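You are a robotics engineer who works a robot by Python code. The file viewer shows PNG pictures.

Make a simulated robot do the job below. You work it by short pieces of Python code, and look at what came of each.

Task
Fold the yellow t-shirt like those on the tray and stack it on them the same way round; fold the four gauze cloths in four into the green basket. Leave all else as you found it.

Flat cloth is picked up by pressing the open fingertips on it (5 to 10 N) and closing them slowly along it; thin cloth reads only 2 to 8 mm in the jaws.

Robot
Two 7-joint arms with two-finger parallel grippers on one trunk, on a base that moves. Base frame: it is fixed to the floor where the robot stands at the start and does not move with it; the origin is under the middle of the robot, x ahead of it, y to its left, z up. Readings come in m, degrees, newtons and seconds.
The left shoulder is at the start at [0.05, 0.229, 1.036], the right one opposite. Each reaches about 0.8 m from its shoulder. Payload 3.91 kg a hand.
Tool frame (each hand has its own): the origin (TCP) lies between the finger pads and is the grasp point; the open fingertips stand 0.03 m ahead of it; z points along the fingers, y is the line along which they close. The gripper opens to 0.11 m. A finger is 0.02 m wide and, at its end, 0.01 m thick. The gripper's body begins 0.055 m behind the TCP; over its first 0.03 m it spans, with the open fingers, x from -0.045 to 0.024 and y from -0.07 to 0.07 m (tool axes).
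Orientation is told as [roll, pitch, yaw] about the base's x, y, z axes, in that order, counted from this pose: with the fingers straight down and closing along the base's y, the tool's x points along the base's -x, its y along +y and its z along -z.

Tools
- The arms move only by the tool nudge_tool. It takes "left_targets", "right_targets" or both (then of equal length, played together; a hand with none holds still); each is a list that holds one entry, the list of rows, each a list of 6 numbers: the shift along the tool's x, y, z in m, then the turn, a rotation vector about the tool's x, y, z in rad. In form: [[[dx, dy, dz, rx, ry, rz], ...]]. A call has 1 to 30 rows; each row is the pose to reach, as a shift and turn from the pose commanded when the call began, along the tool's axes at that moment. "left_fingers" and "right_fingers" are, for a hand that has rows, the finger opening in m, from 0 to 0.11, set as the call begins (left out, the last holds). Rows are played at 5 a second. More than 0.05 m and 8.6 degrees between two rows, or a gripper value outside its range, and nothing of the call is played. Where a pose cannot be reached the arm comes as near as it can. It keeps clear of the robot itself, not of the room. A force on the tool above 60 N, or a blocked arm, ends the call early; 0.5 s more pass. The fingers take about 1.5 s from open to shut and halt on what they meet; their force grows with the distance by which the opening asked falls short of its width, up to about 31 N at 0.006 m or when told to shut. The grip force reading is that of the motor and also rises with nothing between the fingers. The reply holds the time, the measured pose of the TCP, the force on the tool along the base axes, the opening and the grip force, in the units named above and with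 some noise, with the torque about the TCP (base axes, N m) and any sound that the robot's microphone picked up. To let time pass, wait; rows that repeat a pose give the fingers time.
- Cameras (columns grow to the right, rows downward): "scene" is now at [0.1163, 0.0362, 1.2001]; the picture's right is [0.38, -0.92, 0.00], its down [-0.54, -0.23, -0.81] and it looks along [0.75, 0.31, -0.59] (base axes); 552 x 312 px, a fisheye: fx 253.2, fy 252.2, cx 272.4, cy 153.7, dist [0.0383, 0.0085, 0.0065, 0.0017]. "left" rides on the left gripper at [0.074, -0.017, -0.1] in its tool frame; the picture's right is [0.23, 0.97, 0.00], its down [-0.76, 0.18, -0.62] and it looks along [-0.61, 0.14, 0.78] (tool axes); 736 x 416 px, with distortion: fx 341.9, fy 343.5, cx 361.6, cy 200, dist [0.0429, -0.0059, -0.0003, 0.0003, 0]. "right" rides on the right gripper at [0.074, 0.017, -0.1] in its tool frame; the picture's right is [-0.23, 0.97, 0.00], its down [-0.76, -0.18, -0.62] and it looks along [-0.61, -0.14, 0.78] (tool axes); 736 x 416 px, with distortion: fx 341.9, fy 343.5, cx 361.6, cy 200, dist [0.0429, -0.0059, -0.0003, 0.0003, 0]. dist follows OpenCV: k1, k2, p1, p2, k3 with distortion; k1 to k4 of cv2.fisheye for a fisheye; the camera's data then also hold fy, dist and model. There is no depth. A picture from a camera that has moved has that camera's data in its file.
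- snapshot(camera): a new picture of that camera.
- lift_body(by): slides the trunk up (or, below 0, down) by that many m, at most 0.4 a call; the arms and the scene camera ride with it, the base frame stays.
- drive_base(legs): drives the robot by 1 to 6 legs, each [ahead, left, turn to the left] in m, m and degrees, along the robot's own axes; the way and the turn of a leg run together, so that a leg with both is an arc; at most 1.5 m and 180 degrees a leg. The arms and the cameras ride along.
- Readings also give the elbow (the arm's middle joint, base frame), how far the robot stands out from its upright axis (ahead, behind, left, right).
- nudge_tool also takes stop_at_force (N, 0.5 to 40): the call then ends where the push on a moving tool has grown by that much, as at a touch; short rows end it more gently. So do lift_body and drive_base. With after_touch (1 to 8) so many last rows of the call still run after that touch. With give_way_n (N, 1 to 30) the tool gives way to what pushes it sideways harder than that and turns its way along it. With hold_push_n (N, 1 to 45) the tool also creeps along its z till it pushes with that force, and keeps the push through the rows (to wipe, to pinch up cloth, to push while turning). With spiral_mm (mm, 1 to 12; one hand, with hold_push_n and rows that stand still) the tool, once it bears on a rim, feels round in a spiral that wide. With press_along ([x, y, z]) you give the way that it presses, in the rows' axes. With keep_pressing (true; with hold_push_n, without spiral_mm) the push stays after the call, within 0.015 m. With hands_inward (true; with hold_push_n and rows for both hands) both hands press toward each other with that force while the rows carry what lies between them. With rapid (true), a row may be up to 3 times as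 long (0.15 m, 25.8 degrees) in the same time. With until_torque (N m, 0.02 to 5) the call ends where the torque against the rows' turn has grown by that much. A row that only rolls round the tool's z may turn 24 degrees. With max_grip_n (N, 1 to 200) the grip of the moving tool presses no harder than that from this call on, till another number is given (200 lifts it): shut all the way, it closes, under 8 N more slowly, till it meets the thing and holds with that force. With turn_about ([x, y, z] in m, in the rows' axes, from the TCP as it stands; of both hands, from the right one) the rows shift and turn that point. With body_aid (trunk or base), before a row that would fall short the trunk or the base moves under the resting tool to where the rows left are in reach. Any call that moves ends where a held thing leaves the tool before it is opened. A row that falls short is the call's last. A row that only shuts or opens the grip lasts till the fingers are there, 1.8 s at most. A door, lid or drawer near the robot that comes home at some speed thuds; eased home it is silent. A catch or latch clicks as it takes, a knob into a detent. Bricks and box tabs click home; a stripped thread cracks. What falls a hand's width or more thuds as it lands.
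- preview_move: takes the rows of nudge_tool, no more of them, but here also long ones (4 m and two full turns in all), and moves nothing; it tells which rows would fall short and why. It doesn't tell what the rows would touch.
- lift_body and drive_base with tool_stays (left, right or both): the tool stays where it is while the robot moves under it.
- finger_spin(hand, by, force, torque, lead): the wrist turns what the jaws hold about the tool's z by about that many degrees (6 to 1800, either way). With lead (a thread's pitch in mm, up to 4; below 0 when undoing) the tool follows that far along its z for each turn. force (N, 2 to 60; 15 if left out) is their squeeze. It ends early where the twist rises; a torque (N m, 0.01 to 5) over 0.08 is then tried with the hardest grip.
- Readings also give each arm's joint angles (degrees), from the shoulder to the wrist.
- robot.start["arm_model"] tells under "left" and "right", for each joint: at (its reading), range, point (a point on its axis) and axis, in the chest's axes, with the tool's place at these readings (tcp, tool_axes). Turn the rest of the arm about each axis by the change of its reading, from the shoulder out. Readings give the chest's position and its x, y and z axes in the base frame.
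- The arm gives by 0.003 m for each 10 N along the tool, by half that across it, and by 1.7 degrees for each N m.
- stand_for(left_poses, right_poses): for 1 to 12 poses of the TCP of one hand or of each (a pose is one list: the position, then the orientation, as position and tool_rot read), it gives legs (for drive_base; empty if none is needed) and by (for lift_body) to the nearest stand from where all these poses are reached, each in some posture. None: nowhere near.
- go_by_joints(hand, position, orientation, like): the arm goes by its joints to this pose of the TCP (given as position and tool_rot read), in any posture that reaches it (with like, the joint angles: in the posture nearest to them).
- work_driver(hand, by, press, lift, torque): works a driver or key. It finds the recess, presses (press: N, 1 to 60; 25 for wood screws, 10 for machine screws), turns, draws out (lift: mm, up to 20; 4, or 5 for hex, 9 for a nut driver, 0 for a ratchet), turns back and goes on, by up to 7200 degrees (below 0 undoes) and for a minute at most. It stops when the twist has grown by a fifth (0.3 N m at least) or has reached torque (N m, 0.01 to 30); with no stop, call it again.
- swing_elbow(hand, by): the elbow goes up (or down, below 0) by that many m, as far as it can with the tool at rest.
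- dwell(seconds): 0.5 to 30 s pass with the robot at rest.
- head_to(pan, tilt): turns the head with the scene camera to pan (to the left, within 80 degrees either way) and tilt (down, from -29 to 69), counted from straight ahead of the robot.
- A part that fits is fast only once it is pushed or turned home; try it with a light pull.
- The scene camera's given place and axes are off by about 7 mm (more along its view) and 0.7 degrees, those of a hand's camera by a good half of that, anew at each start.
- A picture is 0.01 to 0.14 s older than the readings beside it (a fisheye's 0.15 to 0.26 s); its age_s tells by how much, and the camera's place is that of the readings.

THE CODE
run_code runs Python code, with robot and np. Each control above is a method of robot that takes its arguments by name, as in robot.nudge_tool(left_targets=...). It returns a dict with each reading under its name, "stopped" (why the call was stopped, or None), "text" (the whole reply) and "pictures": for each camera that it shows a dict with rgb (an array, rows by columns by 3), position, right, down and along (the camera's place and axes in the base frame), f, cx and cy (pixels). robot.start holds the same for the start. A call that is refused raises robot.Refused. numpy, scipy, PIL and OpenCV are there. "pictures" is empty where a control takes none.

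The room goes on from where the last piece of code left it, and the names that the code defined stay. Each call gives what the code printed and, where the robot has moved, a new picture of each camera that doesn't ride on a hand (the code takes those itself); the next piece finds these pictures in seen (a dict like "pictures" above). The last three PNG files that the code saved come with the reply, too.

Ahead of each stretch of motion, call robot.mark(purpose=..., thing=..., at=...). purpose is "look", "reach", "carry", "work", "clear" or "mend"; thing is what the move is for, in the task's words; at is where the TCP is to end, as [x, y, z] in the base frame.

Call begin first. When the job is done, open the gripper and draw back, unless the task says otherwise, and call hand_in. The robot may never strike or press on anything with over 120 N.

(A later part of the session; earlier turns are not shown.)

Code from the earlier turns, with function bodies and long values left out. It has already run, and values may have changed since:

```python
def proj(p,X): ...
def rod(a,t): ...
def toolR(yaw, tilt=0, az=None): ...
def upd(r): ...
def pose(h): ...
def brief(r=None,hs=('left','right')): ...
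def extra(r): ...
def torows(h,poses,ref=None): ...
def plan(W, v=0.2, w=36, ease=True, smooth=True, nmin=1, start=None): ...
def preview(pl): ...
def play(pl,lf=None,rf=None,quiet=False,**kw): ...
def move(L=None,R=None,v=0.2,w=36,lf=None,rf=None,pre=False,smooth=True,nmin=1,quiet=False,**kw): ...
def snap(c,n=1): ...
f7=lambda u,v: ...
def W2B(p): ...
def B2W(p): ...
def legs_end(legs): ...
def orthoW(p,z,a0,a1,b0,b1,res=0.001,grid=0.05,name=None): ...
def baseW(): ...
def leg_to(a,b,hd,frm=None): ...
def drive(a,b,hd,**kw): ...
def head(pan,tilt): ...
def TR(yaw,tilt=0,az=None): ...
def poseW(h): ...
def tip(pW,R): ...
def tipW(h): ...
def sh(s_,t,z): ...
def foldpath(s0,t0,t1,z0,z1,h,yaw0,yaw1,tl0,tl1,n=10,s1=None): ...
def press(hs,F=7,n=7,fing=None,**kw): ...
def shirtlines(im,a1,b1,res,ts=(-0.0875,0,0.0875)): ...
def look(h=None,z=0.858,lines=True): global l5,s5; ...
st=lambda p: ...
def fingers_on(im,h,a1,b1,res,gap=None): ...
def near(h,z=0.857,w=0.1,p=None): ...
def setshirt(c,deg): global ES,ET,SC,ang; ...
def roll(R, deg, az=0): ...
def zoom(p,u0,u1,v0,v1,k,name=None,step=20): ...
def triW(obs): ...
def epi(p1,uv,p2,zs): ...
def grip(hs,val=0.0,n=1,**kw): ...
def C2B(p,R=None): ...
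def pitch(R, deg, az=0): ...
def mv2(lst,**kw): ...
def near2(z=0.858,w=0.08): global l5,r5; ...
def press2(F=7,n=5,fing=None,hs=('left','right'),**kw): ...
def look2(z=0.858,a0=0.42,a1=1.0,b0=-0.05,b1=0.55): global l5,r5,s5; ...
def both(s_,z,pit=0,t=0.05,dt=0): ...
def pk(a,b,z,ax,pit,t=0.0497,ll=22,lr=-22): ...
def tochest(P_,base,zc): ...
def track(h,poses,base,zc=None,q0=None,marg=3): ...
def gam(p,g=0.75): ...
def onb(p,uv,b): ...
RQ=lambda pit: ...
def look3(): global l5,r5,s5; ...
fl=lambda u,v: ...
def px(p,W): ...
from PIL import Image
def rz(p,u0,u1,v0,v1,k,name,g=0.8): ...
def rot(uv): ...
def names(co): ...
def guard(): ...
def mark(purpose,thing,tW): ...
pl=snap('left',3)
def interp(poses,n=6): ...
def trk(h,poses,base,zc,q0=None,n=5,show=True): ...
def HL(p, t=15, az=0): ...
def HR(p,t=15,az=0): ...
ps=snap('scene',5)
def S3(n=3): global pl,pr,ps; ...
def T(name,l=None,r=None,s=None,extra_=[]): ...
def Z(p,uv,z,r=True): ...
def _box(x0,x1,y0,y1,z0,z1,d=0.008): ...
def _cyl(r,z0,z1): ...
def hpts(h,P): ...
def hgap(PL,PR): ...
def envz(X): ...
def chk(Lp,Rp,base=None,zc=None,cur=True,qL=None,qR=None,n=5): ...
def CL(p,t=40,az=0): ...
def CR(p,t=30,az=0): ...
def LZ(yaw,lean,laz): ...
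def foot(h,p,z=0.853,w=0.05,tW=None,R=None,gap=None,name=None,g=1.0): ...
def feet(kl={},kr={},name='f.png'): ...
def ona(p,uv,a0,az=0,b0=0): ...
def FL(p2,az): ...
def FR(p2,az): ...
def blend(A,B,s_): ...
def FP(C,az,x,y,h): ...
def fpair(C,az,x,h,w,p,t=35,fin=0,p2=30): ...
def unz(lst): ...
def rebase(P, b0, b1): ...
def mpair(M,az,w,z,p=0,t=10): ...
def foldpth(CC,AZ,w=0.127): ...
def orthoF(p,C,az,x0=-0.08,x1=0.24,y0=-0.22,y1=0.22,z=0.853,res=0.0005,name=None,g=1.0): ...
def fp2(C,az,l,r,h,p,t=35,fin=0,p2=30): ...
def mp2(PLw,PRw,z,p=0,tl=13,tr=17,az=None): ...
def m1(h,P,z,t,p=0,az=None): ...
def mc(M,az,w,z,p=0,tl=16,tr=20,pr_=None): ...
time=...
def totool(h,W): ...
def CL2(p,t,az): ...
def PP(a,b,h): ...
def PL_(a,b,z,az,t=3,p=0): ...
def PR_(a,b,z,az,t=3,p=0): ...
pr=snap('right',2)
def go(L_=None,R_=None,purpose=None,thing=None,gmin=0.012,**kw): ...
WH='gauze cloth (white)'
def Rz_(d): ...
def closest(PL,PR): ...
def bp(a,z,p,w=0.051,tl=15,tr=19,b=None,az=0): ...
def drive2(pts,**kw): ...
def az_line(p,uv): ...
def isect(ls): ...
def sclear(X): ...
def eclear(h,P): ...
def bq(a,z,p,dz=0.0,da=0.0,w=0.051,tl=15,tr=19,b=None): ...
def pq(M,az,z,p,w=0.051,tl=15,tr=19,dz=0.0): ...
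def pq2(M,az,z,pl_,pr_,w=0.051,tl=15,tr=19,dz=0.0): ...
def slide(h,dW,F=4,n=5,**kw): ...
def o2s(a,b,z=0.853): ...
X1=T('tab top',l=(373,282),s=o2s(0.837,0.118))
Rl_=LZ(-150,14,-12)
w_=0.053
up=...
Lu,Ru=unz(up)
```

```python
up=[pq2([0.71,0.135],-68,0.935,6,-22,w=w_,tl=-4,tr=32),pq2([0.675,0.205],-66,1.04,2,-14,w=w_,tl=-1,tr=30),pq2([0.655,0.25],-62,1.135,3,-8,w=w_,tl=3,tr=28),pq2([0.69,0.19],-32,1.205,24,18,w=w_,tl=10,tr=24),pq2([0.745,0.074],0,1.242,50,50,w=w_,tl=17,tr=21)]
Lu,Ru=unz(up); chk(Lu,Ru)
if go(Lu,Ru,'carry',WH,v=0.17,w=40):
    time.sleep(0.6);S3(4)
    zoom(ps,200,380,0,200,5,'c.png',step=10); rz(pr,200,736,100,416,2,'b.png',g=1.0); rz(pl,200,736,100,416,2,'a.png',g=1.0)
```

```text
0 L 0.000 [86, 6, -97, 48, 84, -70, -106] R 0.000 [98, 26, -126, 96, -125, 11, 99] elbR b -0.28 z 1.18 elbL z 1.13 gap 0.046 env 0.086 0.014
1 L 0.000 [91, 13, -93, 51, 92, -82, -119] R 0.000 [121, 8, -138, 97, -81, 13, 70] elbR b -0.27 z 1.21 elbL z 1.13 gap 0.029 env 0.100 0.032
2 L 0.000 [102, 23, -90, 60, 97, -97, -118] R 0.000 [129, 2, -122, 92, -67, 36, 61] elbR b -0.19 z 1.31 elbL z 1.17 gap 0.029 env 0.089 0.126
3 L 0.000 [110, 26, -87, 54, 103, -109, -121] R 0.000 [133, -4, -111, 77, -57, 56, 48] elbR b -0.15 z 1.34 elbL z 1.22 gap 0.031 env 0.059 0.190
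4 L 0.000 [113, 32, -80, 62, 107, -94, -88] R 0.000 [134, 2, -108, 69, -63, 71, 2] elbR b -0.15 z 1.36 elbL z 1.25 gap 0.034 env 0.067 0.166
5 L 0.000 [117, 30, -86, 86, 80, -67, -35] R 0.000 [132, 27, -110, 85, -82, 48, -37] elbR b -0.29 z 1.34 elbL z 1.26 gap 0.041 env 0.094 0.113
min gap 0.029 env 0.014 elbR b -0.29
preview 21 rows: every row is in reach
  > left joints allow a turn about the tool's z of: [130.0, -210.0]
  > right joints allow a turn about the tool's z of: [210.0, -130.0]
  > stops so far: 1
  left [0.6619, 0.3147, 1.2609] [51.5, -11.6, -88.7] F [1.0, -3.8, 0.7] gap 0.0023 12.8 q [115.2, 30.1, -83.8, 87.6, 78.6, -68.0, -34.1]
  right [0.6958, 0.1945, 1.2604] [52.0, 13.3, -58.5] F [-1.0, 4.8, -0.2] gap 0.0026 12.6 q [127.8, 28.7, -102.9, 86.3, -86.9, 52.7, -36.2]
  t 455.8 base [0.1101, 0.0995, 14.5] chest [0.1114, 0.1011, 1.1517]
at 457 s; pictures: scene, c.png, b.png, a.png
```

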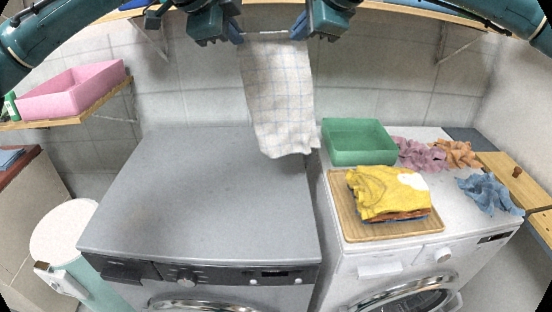

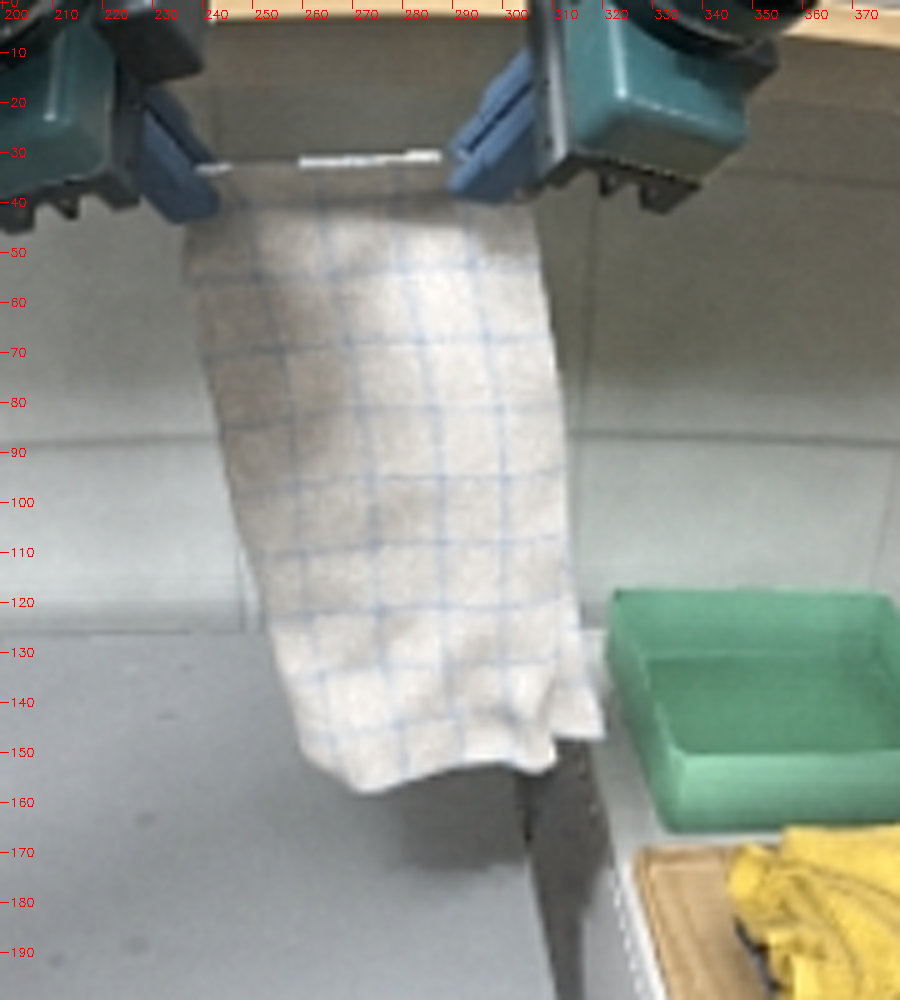

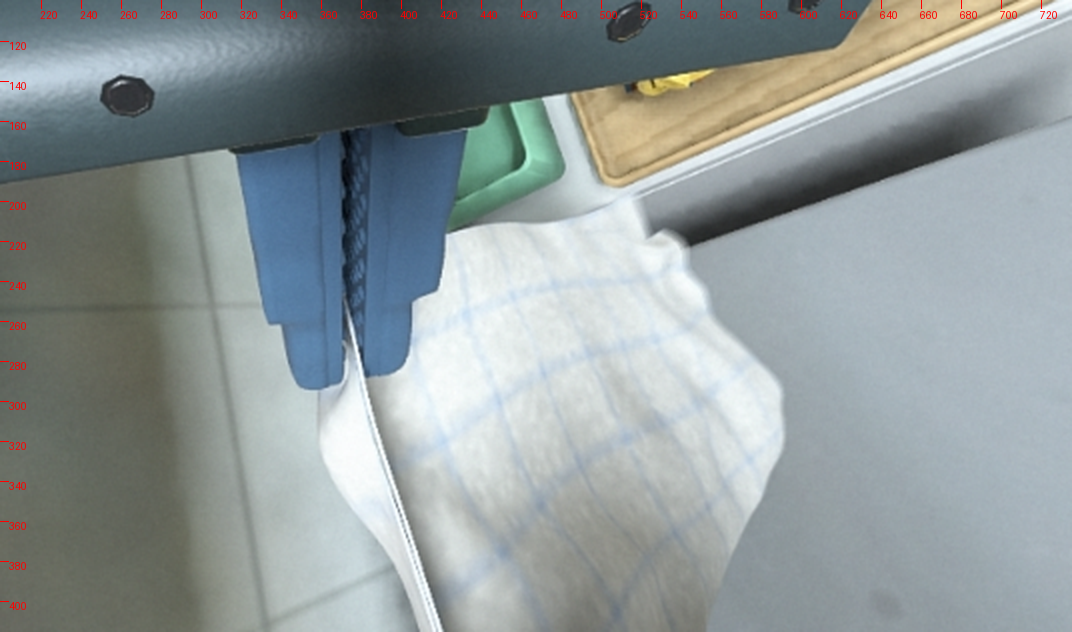

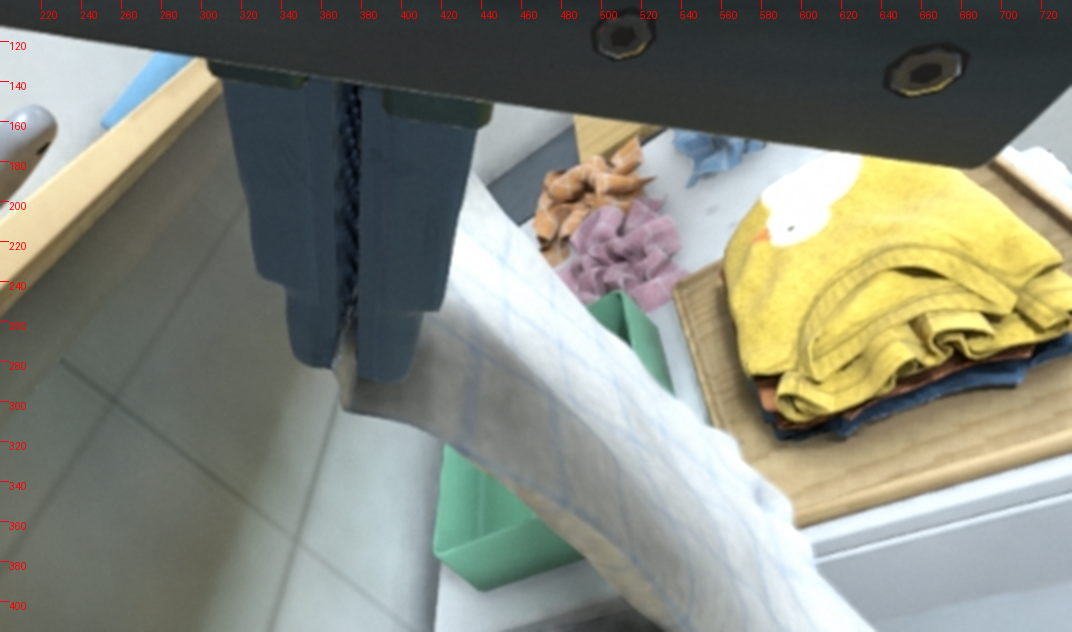

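```python
w_=0.049
P_,Q_=pq2([0.752,0.074],0,1.245,52,52,w=w_,tl=17,tr=21,dz=-0.010)
if go([P_],[Q_],'carry',WH,v=0.05):
    time.sleep(0.5);S3(3); zoom(ps,220,340,20,180,6,'b.png',step=10)
    mark('carry',WH,[0.80,-0.218,1.26])
    drive2([(0.178,-0.222,0)])
    time.sleep(0.6);S3(4)
    zoom(ps,200,350,0,200,5,'c.png',step=10); rz(pr,300,736,100,416,3,'a.png',g=1.0)
```

```text
min gap 0.040 env 0.110 elbR b -0.29
preview 2 rows: every row is in reach
  > left joints allow a turn about the tool's z of: [130.0, -210.0]
  > right joints allow a turn about the tool's z of: [200.0, -130.0]
  > stops so far: 1
  left [0.6716, 0.3154, 1.2675] [53.3, -9.7, -88.4] F [-0.6, 0.4, 0.3] gap 0.0023 12.6 q [115.6, 28.6, -84.3, 85.7, 76.5, -67.8, -34.9]
  right [0.703, 0.198, 1.256] [54.0, 13.0, -58.8] F [0.7, 0.6, 0.2] gap 0.0026 13.4 q [127.3, 28.3, -103.9, 86.6, -90.2, 50.6, -33.8]
  t 457.9 base [0.1101, 0.0994, 14.5] chest [0.1115, 0.101, 1.1517]
  > stops so far: 1
  left [0.7902, 0.044, 1.2669] [53.3, -9.6, -88.3] F [-0.5, 0.2, 0.4] gap 0.0023 13.2 q [115.6, 28.6, -84.3, 85.7, 76.4, -67.8, -35.0]
  right [0.8216, -0.0735, 1.2563] [53.9, 13.1, -58.7] F [0.6, 0.1, 0.4] gap 0.0026 13.1 q [127.2, 28.3, -103.8, 86.5, -90.0, 50.6, -33.9]
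  t 461.5 base [0.2331, -0.1731, 14.9] chest [0.2306, -0.1718, 1.1517]
  legs [[0.047, -0.29, 0.3]] took 3.6 baseW [ 0.181 -0.227  0.1  ]
at 462 s; pictures: scene, b.png, c.png, a.png
```

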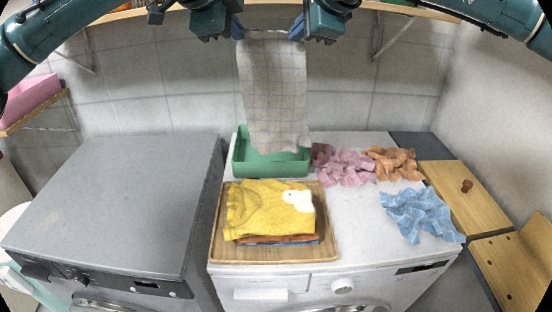

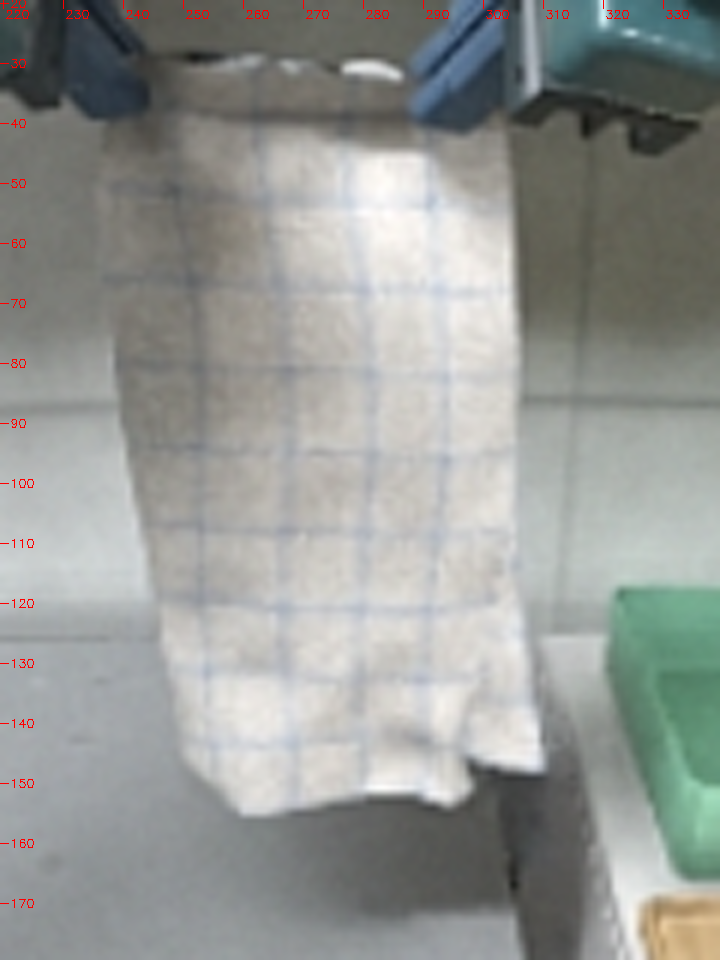

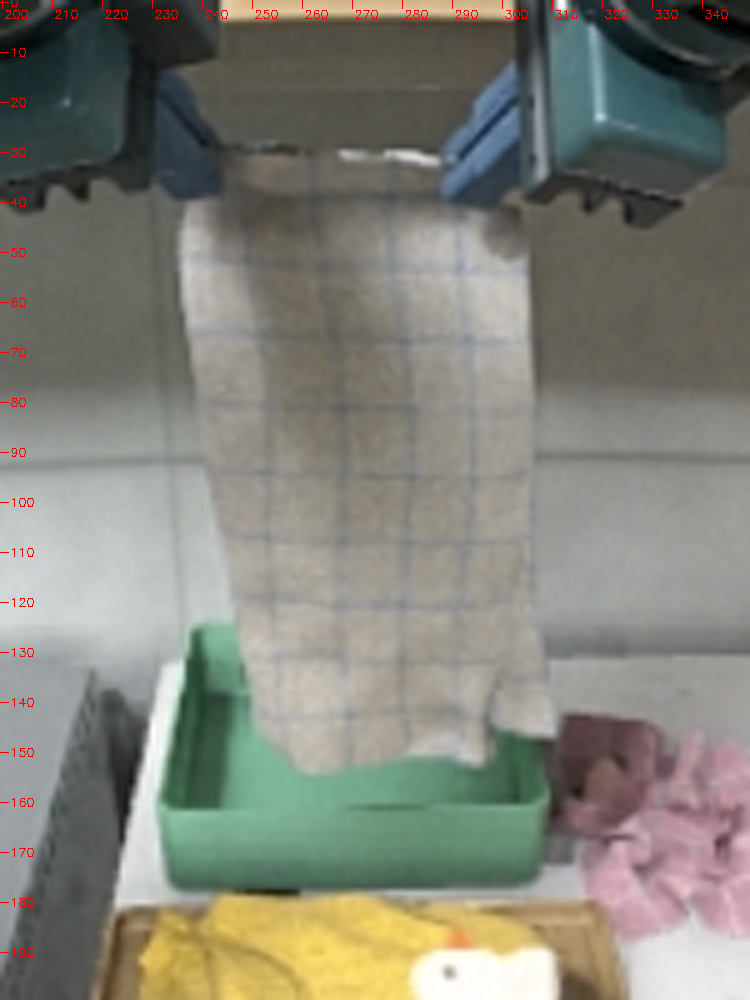

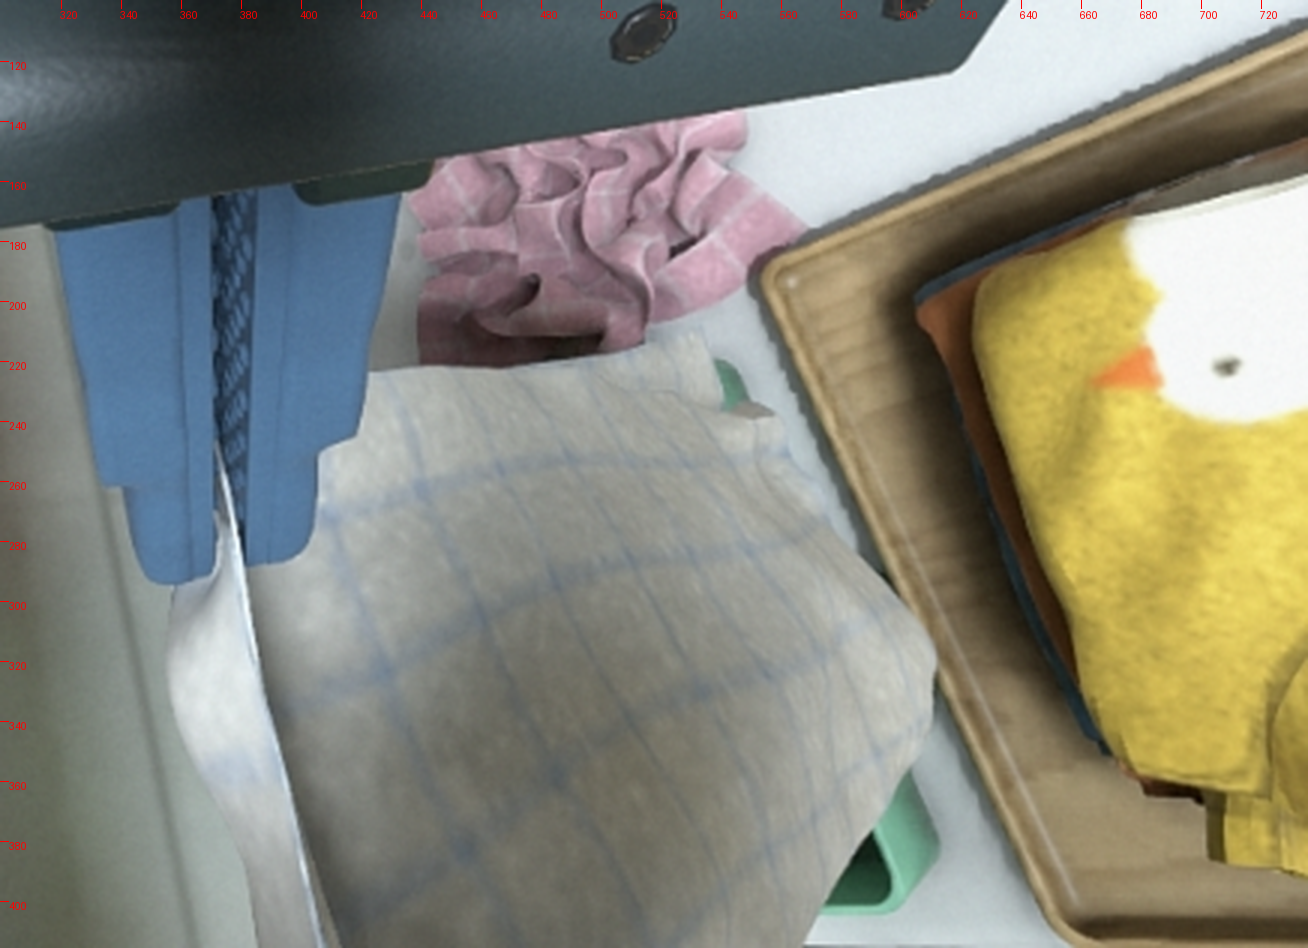

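```python
S3(6)
a1=T('far corner',r=(533,209),s=(311,147))
a2=T('near corner',r=(557,238),s=(298,152))
a3=T('mid',r=(611,320),s=(261,154))
print(np.linalg.norm(a1-a2)); print(ona(ps,(250,146),0.82),ona(ps,(236,50),0.815),ona(ps,(305,50),0.815))
print(tipW('left'),tipW('right'))
rz(pr,480,630,190,340,8,'a.png',g=1.0); zoom(ps,240,320,115,165,12,'c.png',step=5)
```

```text
far corner [ 0.8138 -0.3212  0.9777] [0.0012, 0.0012]
near corner [ 0.8053 -0.2879  0.9689] [0.0021, 0.0021]
mid [ 0.7877 -0.2027  0.9756] [0.0015, 0.0015]
0.035436342701004264
[ 0.82   -0.1733  0.9772] [ 0.815  -0.1551  1.2126] [ 0.815  -0.2935  1.2122]
[ 0.798  -0.1677  1.2492] [ 0.7977 -0.2702  1.2391]
at 462 s; pictures: a.png, c.png
```

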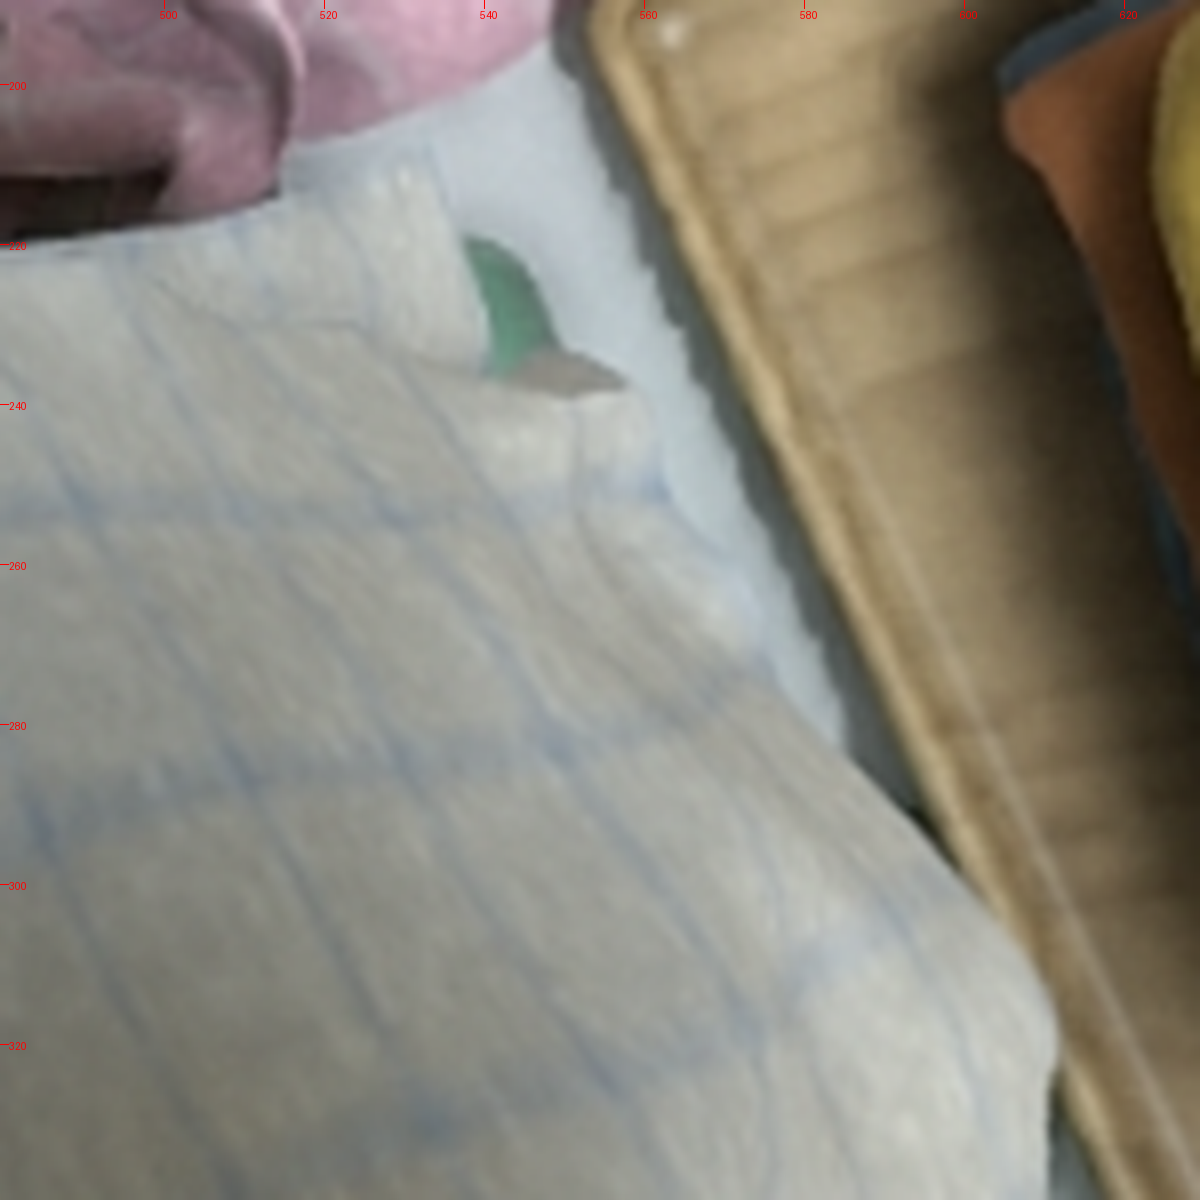

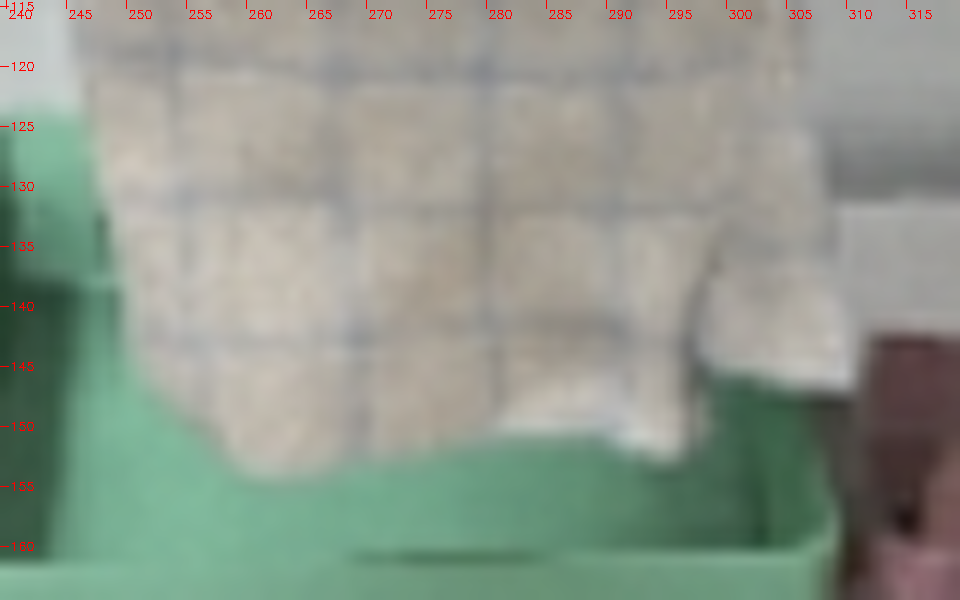

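```python
bM=-0.21
def bq(a,z,p,dz=0.0,da=0.0,w=0.049,tl=16,tr=20,b=None):
    b=bM if b is None else b
    return tip([a-da/2,b+w,z-dz/2],pitch(TR(-90,tl),p,0)),tip([a+da/2,b-w,z+dz/2],pitch(TR(-90,-tr),p,0))
dz=-0.014
path=[bq(0.828,1.226,59,dz,b=-0.215),bq(0.861,1.198,64,dz),bq(0.871,1.16,62,dz),bq(0.873,1.13,60,dz),bq(0.885,1.109,59,dz),bq(0.925,1.076,59,dz),bq(0.968,1.033,63,dz),bq(0.99,0.99,66,dz)]
L_,R_=unz(path)
if go(L_,R_,'work',WH,v=0.09,w=25):
    time.sleep(0.3);S3(4)
    a_=orthoW(pr,0.857,0.84,1.07,-0.34,-0.10,res=0.0004,grid=0.05); b_=orthoW(pl,0.857,0.84,1.07,-0.34,-0.10,res=0.0004,grid=0.05); c_=orthoW(ps,0.857,0.84,1.07,-0.34,-0.10,res=0.0004,grid=0.05)
    Image.fromarray(np.hstack([b_,a_,c_])).save('a.png'); rz(pr,300,736,100,416,3,'b.png',g=0.9)
```

```text
min gap 0.035 env 0.027 elbR b -0.59
preview 20 rows: every row is in reach
  > left joints allow a turn about the tool's z of: [200.0, -290.0]
  > right joints allow a turn about the tool's z of: [270.0, -210.0]
  > stops so far: 1
  left [0.9699, 0.0985, 1.0085] [66.6, -6.4, -90.0] F [-0.7, 0.1, 0.6] gap 0.0023 12.7 q [84.1, 11.6, -92.7, 44.2, 48.3, -22.1, -38.5]
  right [1.0008, -0.0136, 0.9947] [67.1, 8.1, -56.6] F [1.0, 0.3, 0.4] gap 0.0026 12.9 q [89.2, 4.4, -114.8, 36.4, -111.7, 10.2, -37.1]
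  t 466.6 base [0.233, -0.1729, 14.9] chest [0.2303, -0.1716, 1.152]
at 467 s; pictures: scene, a.png, b.png
```

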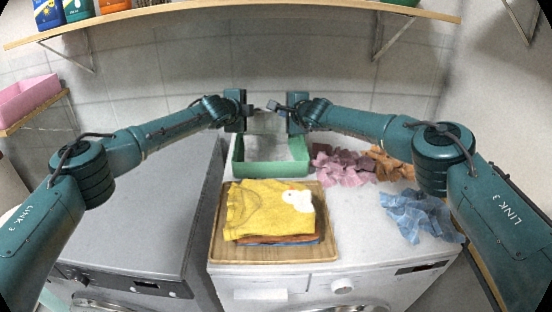

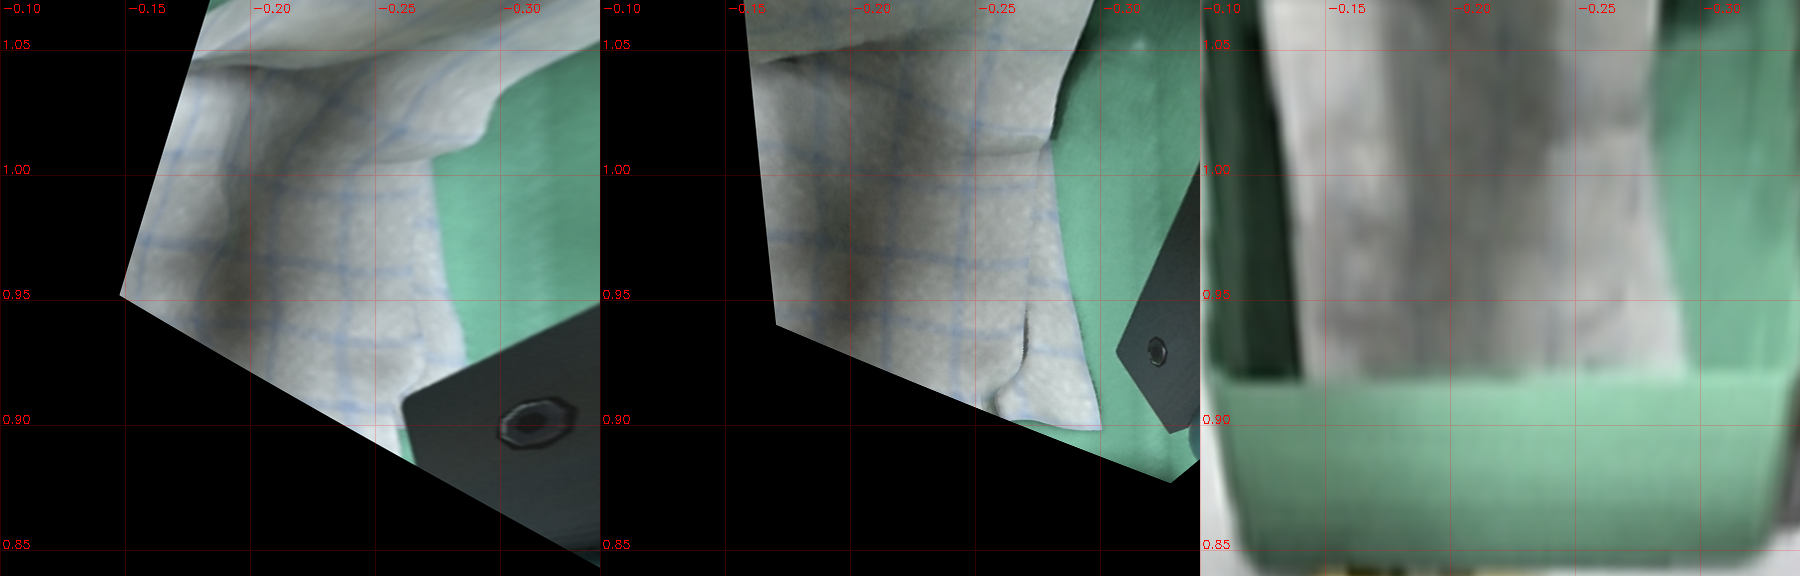

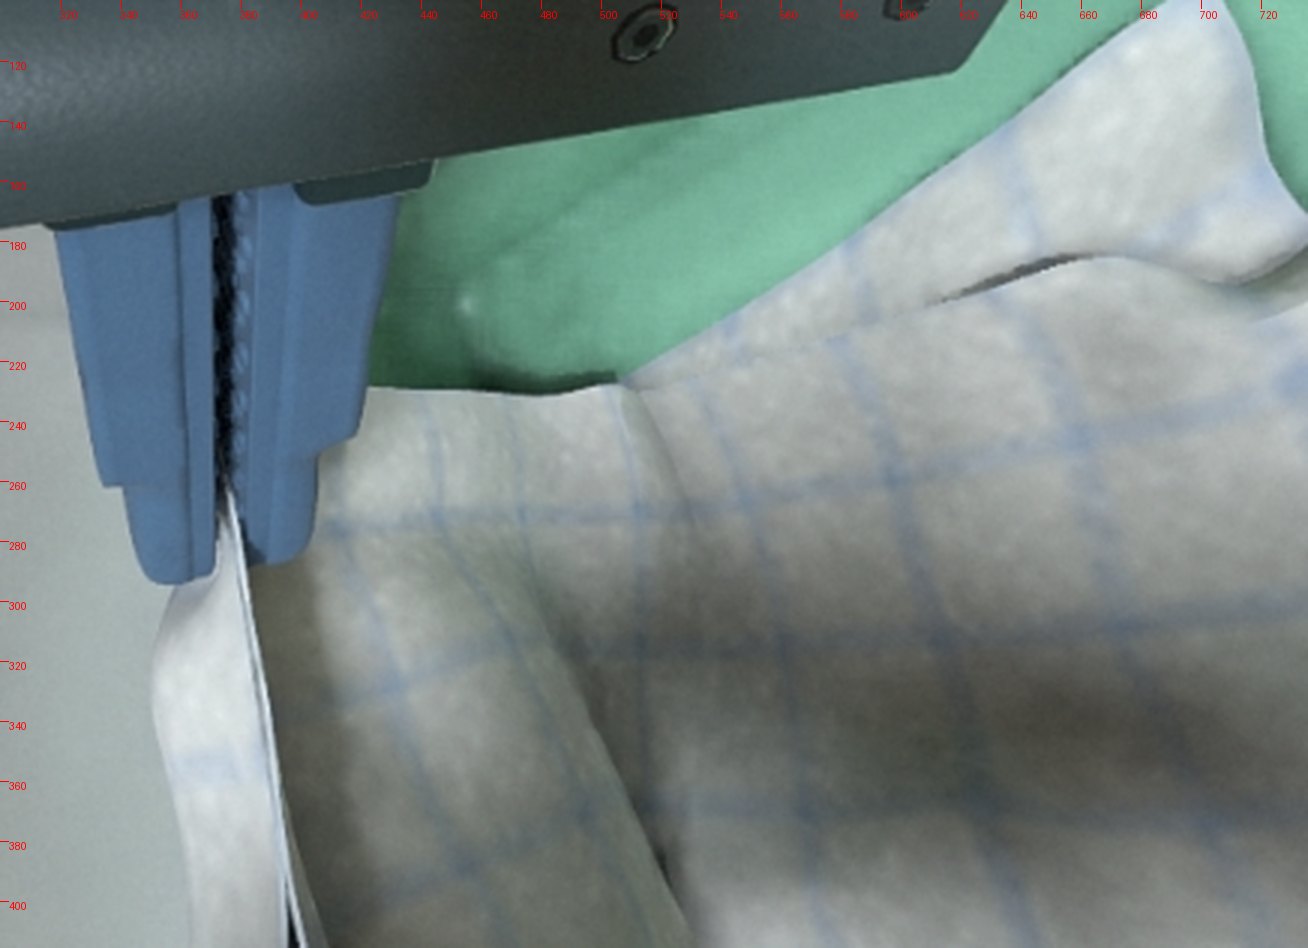

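```python
path=[bq(0.975,0.97,60,-0.008,b=-0.213),bq(0.942,0.935,48,-0.002,b=-0.217),bq(0.912,0.90,38,0,b=-0.22),bq(0.902,0.886,33,0,b=-0.221)]
L_,R_=unz(path); chk(L_,R_)
if go(L_,R_,'work',WH,v=0.08,w=25):
    time.sleep(0.3);S3(4)
    rz(pl,100,736,100,416,2,'a.png',g=0.9); rz(pr,100,736,100,416,2,'b.png',g=0.9); zoom(ps,215,325,100,185,9,'c.png',step=10)
```

```text
0 L 0.000 [84, 12, -93, 45, 48, -22, -38] R 0.000 [89, 6, -113, 39, -117, 11, -33] elbR b -0.47 z 1.14 elbL z 1.12 gap 0.036 env 0.053 0.035
1 L 0.000 [84, 12, -94, 47, 55, -26, -42] R 0.000 [91, 7, -115, 43, -107, 15, -39] elbR b -0.48 z 1.14 elbL z 1.12 gap 0.036 env 0.040 0.027
2 L 0.000 [84, 13, -93, 50, 67, -35, -48] R 0.000 [90, 10, -112, 48, -92, 25, -51] elbR b -0.49 z 1.15 elbL z 1.12 gap 0.036 env 0.026 0.016
3 L 0.000 [82, 13, -92, 51, 75, -43, -52] R 0.000 [89, 12, -109, 49, -85, 33, -56] elbR b -0.50 z 1.14 elbL z 1.11 gap 0.037 env 0.023 0.018
4 L 0.000 [81, 12, -91, 48, 79, -46, -56] R 0.000 [87, 11, -107, 47, -81, 37, -60] elbR b -0.50 z 1.13 elbL z 1.11 gap 0.037 env 0.016 0.016
min gap 0.036 env 0.016 elbR b -0.50
preview 9 rows: every row is in reach
  > left joints allow a turn about the tool's z of: [110.0, -230.0]
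  > right joints allow a turn about the tool's z of: [250.0, -110.0]
  > stops so far: 1
  left [0.8992, 0.0674, 0.91] [34.5, -13.6, -84.0] F [-0.7, 0.3, 0.6] gap 0.0023 12.9 q [81.2, 11.7, -91.3, 47.0, 78.9, -45.5, -55.5]
  right [0.9297, -0.0445, 0.9091] [35.0, 16.7, -64.2] F [0.2, 0.4, -0.4] gap 0.0026 12.9 q [87.1, 9.8, -108.0, 44.6, -78.9, 36.7, -62.0]
  t 469.6 base [0.233, -0.1729, 14.9] chest [0.2302, -0.1714, 1.1538]
at 470 s; pictures: scene, a.png, b.png, c.png
```

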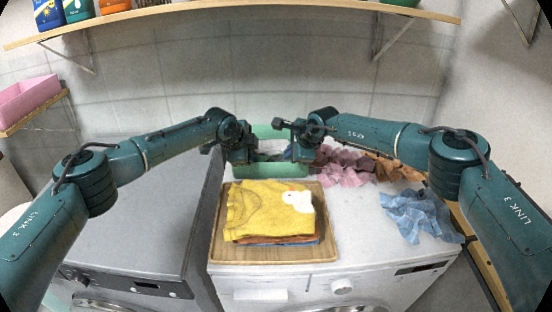

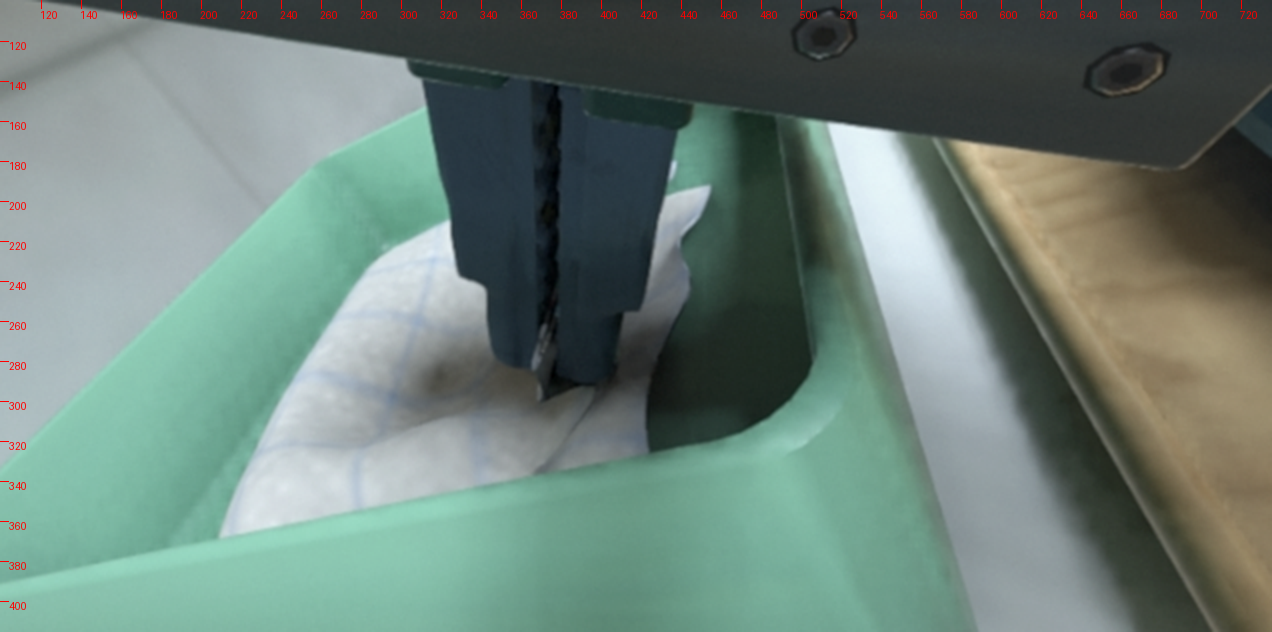

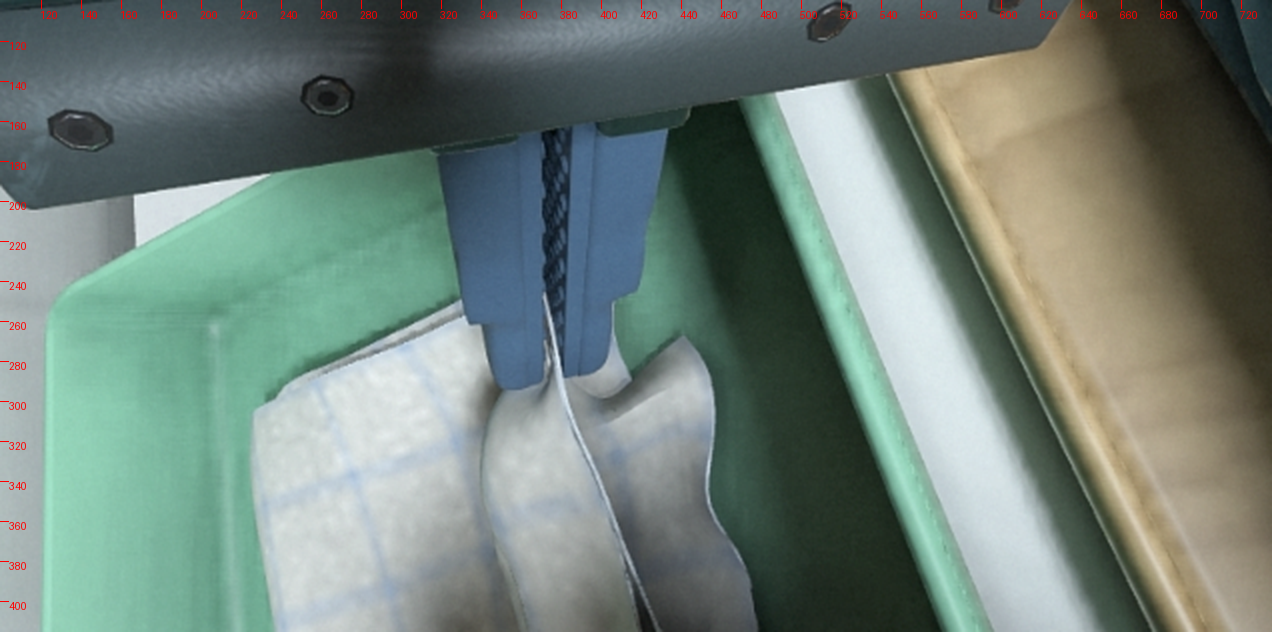

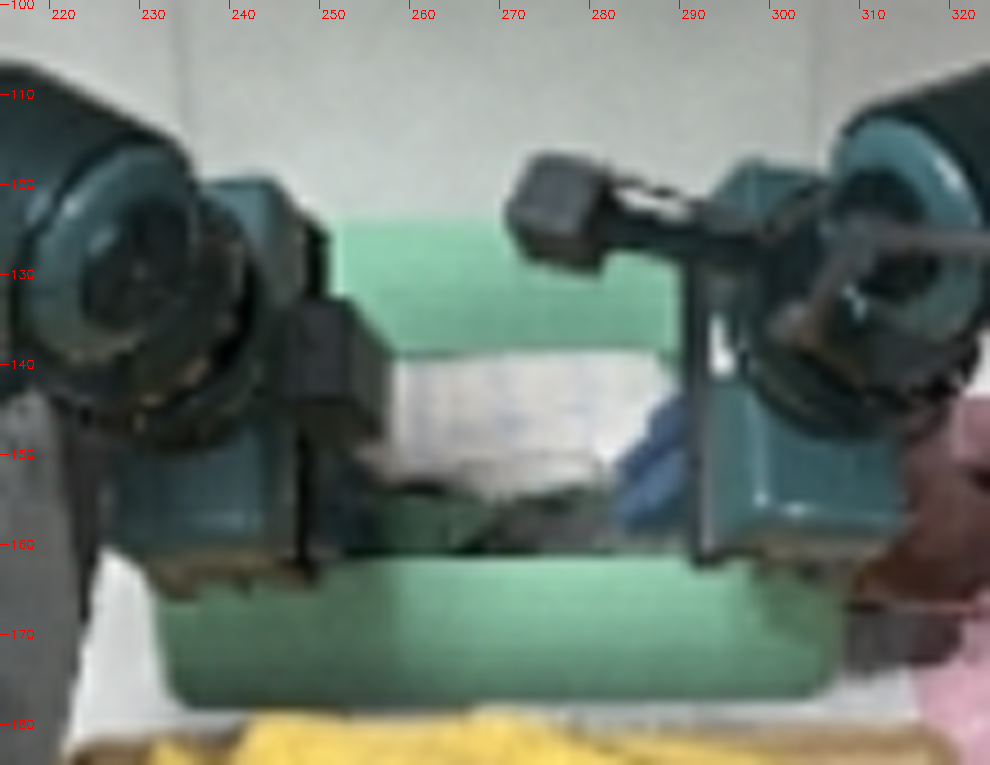

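```python
c2=T('corner2',l=(454,192),r=(440,267))
print(Z(pl,(436,180),0.855),'left lower edge',Z(pl,(422,322),0.86),Z(pr,(475,400),0.86))
print('fold far',Z(pr,(226,305),0.862),Z(pr,(235,410),0.862),Z(pl,(210,367),0.865),'floor far corner',Z(pr,(208,262),0.853), T('floor corner',l=(292,222),r=(208,262)))
print(tipW('left'),tipW('right'))
```

```text
corner2 [ 0.881  -0.266   0.8581] [0.001, 0.001]
[ 0.8968 -0.2996  0.855 ] left lower edge [ 0.8895 -0.1608  0.86  ] [ 0.883  -0.2093  0.86  ]
floor corner [ 1.0476 -0.3153  0.8577] [0.0025, 0.0025]
fold far [ 1.0243 -0.2809  0.862 ] [ 1.0233 -0.2206  0.862 ] [ 1.0137 -0.1518  0.865 ] floor far corner [ 1.0497 -0.3172  0.853 ] [ 1.0476 -0.3153  0.8577]
[ 0.9025 -0.1729  0.886 ] [ 0.903  -0.2703  0.8856]
at 470 s; pictures: none, as the robot has not moved
```

```python
p1=bq(0.903,0.876,31,0,b=-0.221,w=0.050)
ok=go([p1[0]],[p1[1]],'work',WH,v=0.05)
if ok:
    rel=[bq(0.899,0.877,31,0,b=-0.221,w=0.051),bq(0.890,0.886,31,0,b=-0.221,w=0.055)]
    out=[bq(0.875,0.925,31,0,b=-0.221,w=0.065),bq(0.86,1.0,32,0,b=-0.221,w=0.08)]
    chk(*unz(rel+out))
    if go(*unz(rel),'clear',WH,v=0.018,lf=0.014,rf=0.014):
        S3(2); rz(pr,100,736,100,416,2,'b.png',g=0.9)
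        go(*unz(out),'clear',WH,v=0.14)
        S3(4)
        a_=orthoW(pr,0.865,0.84,1.07,-0.34,-0.10,res=0.0004,grid=0.05); b_=orthoW(pl,0.865,0.84,1.07,-0.34,-0.10,res=0.0004,grid=0.05); c_=orthoW(ps,0.865,0.84,1.07,-0.34,-0.10,res=0.0004,grid=0.05)
        Image.fromarray(np.hstack([b_,a_,c_])).save('a.png'); rz(pr,200,736,100,416,3,'c.png',g=0.9)
```

```text
min gap 0.037 env 0.008 elbR b -0.49
preview 1 rows: every row is in reach
  > left joints allow a turn about the tool's z of: [110.0, -230.0]
  > right joints allow a turn about the tool's z of: [250.0, -100.0]
  > stops so far: 1
  left [0.9, 0.0701, 0.9004] [31.9, -13.5, -83.4] F [-0.7, 0.3, 0.7] gap 0.0023 13.0 q [80.3, 9.5, -90.1, 41.8, 81.7, -47.6, -60.0]
  right [0.931, -0.0451, 0.9002] [32.4, 17.2, -64.5] F [0.4, 0.1, -0.2] gap 0.0026 12.6 q [85.1, 7.8, -105.5, 39.1, -75.7, 40.0, -67.7]
  t 470.3 base [0.233, -0.1729, 14.9] chest [0.2301, -0.1713, 1.1538]
0 L 0.000 [80, 10, -90, 43, 81, -48, -60] R 0.000 [86, 9, -106, 41, -76, 39, -66] elbR b -0.48 z 1.12 elbL z 1.10 gap 0.040 env 0.018 0.008
1 L 0.000 [81, 11, -91, 45, 81, -47, -58] R 0.000 [86, 10, -107, 44, -78, 39, -63] elbR b -0.49 z 1.13 elbL z 1.10 gap 0.040 env 0.011 0.008
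2 L 0.000 [82, 14, -91, 51, 79, -48, -54] R 0.000 [89, 13, -109, 50, -79, 38, -59] elbR b -0.51 z 1.13 elbL z 1.10 gap 0.042 env 0.006 0.006
3 L 0.000 [86, 19, -91, 61, 79, -52, -50] R 0.000 [94, 18, -110, 60, -81, 40, -53] elbR b -0.53 z 1.15 elbL z 1.11 gap 0.052 env 0.008 0.009
4 L 0.000 [92, 25, -89, 69, 81, -59, -47] R 0.000 [103, 24, -109, 69, -80, 45, -50] elbR b -0.56 z 1.18 elbL z 1.14 gap 0.074 env 0.029 0.029
min gap 0.040 env 0.006 elbR b -0.51
NOT MOVED
0 L 0.000 [80, 10, -90, 43, 81, -48, -60] R 0.000 [86, 9, -106, 41, -76, 39, -66] elbR b -0.48 z 1.12 elbL z 1.10 gap 0.040 env 0.018 0.008
1 L 0.000 [81, 11, -91, 45, 81, -47, -58] R 0.000 [86, 10, -107, 44, -78, 39, -63] elbR b -0.49 z 1.13 elbL z 1.10 gap 0.040 env 0.011 0.008
2 L 0.000 [82, 14, -91, 51, 79, -48, -54] R 0.000 [89, 13, -109, 50, -79, 38, -59] elbR b -0.51 z 1.13 elbL z 1.10 gap 0.042 env 0.006 0.006
at 470 s; pictures: scene
```

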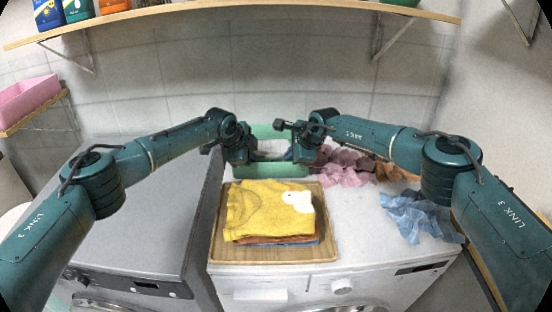

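```python
rel=[bq(0.900,0.878,31,0,b=-0.221,w=0.051),bq(0.893,0.889,30,0,b=-0.221,w=0.054)]
out=[bq(0.882,0.93,30,0,b=-0.221,w=0.062),bq(0.865,1.0,32,0,b=-0.221,w=0.075)]
if go(*unz(rel),'clear',WH,v=0.018,lf=0.014,rf=0.014):
    S3(2); rz(pr,100,736,100,416,2,'b.png',g=0.9)
    go(*unz(out),'clear',WH,v=0.14)
    S3(4)
    a_=orthoW(pr,0.865,0.84,1.07,-0.34,-0.10,res=0.0004,grid=0.05); b_=orthoW(pl,0.865,0.84,1.07,-0.34,-0.10,res=0.0004,grid=0.05); c_=orthoW(ps,0.865,0.84,1.07,-0.34,-0.10,res=0.0004,grid=0.05)
    Image.fromarray(np.hstack([b_,a_,c_])).save('a.png'); rz(pr,200,736,100,416,3,'c.png',g=0.9)
```

```text
min gap 0.040 env 0.008 elbR b -0.50
preview 6 rows: every row is in reach
  > left joints allow a turn about the tool's z of: [110.0, -230.0]
  > right joints allow a turn about the tool's z of: [250.0, -110.0]
  > stops so far: 1
  left [0.8902, 0.071, 0.9147] [31.0, -13.6, -83.7] F [-0.7, 0.3, 0.7] gap 0.0142 0.0 q [81.7, 12.4, -90.0, 47.4, 81.3, -49.9, -57.6]
  right [0.9223, -0.0512, 0.9142] [31.9, 16.7, -64.6] F [0.3, 0.6, -0.4] gap 0.0136 0.1 q [88.1, 11.0, -107.4, 46.2, -77.6, 40.3, -62.5]
  t 471.9 base [0.233, -0.1729, 14.9] chest [0.2301, -0.1714, 1.1538]
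min gap 0.048 env 0.016 elbR b -0.56
preview 6 rows: every row is in reach
  > left joints allow a turn about the tool's z of: [120.0, -220.0]
  > right joints allow a turn about the tool's z of: [240.0, -120.0]
  > stops so far: 1
  left [0.8573, 0.0843, 1.0244] [32.8, -13.8, -83.6] F [-0.8, 0.2, 0.4] gap 0.0142 0.1 q [93.4, 23.2, -90.6, 66.3, 82.6, -57.9, -48.2]
  right [0.9004, -0.0798, 1.0232] [33.3, 17.0, -64.7] F [0.2, 0.6, -0.3] gap 0.0136 0.0 q [102.6, 21.5, -109.0, 65.4, -78.3, 45.4, -52.5]
  t 474.0 base [0.233, -0.1729, 14.9] chest [0.2301, -0.1716, 1.1521]
at 474 s; pictures: scene, b.png, a.png, c.png
```

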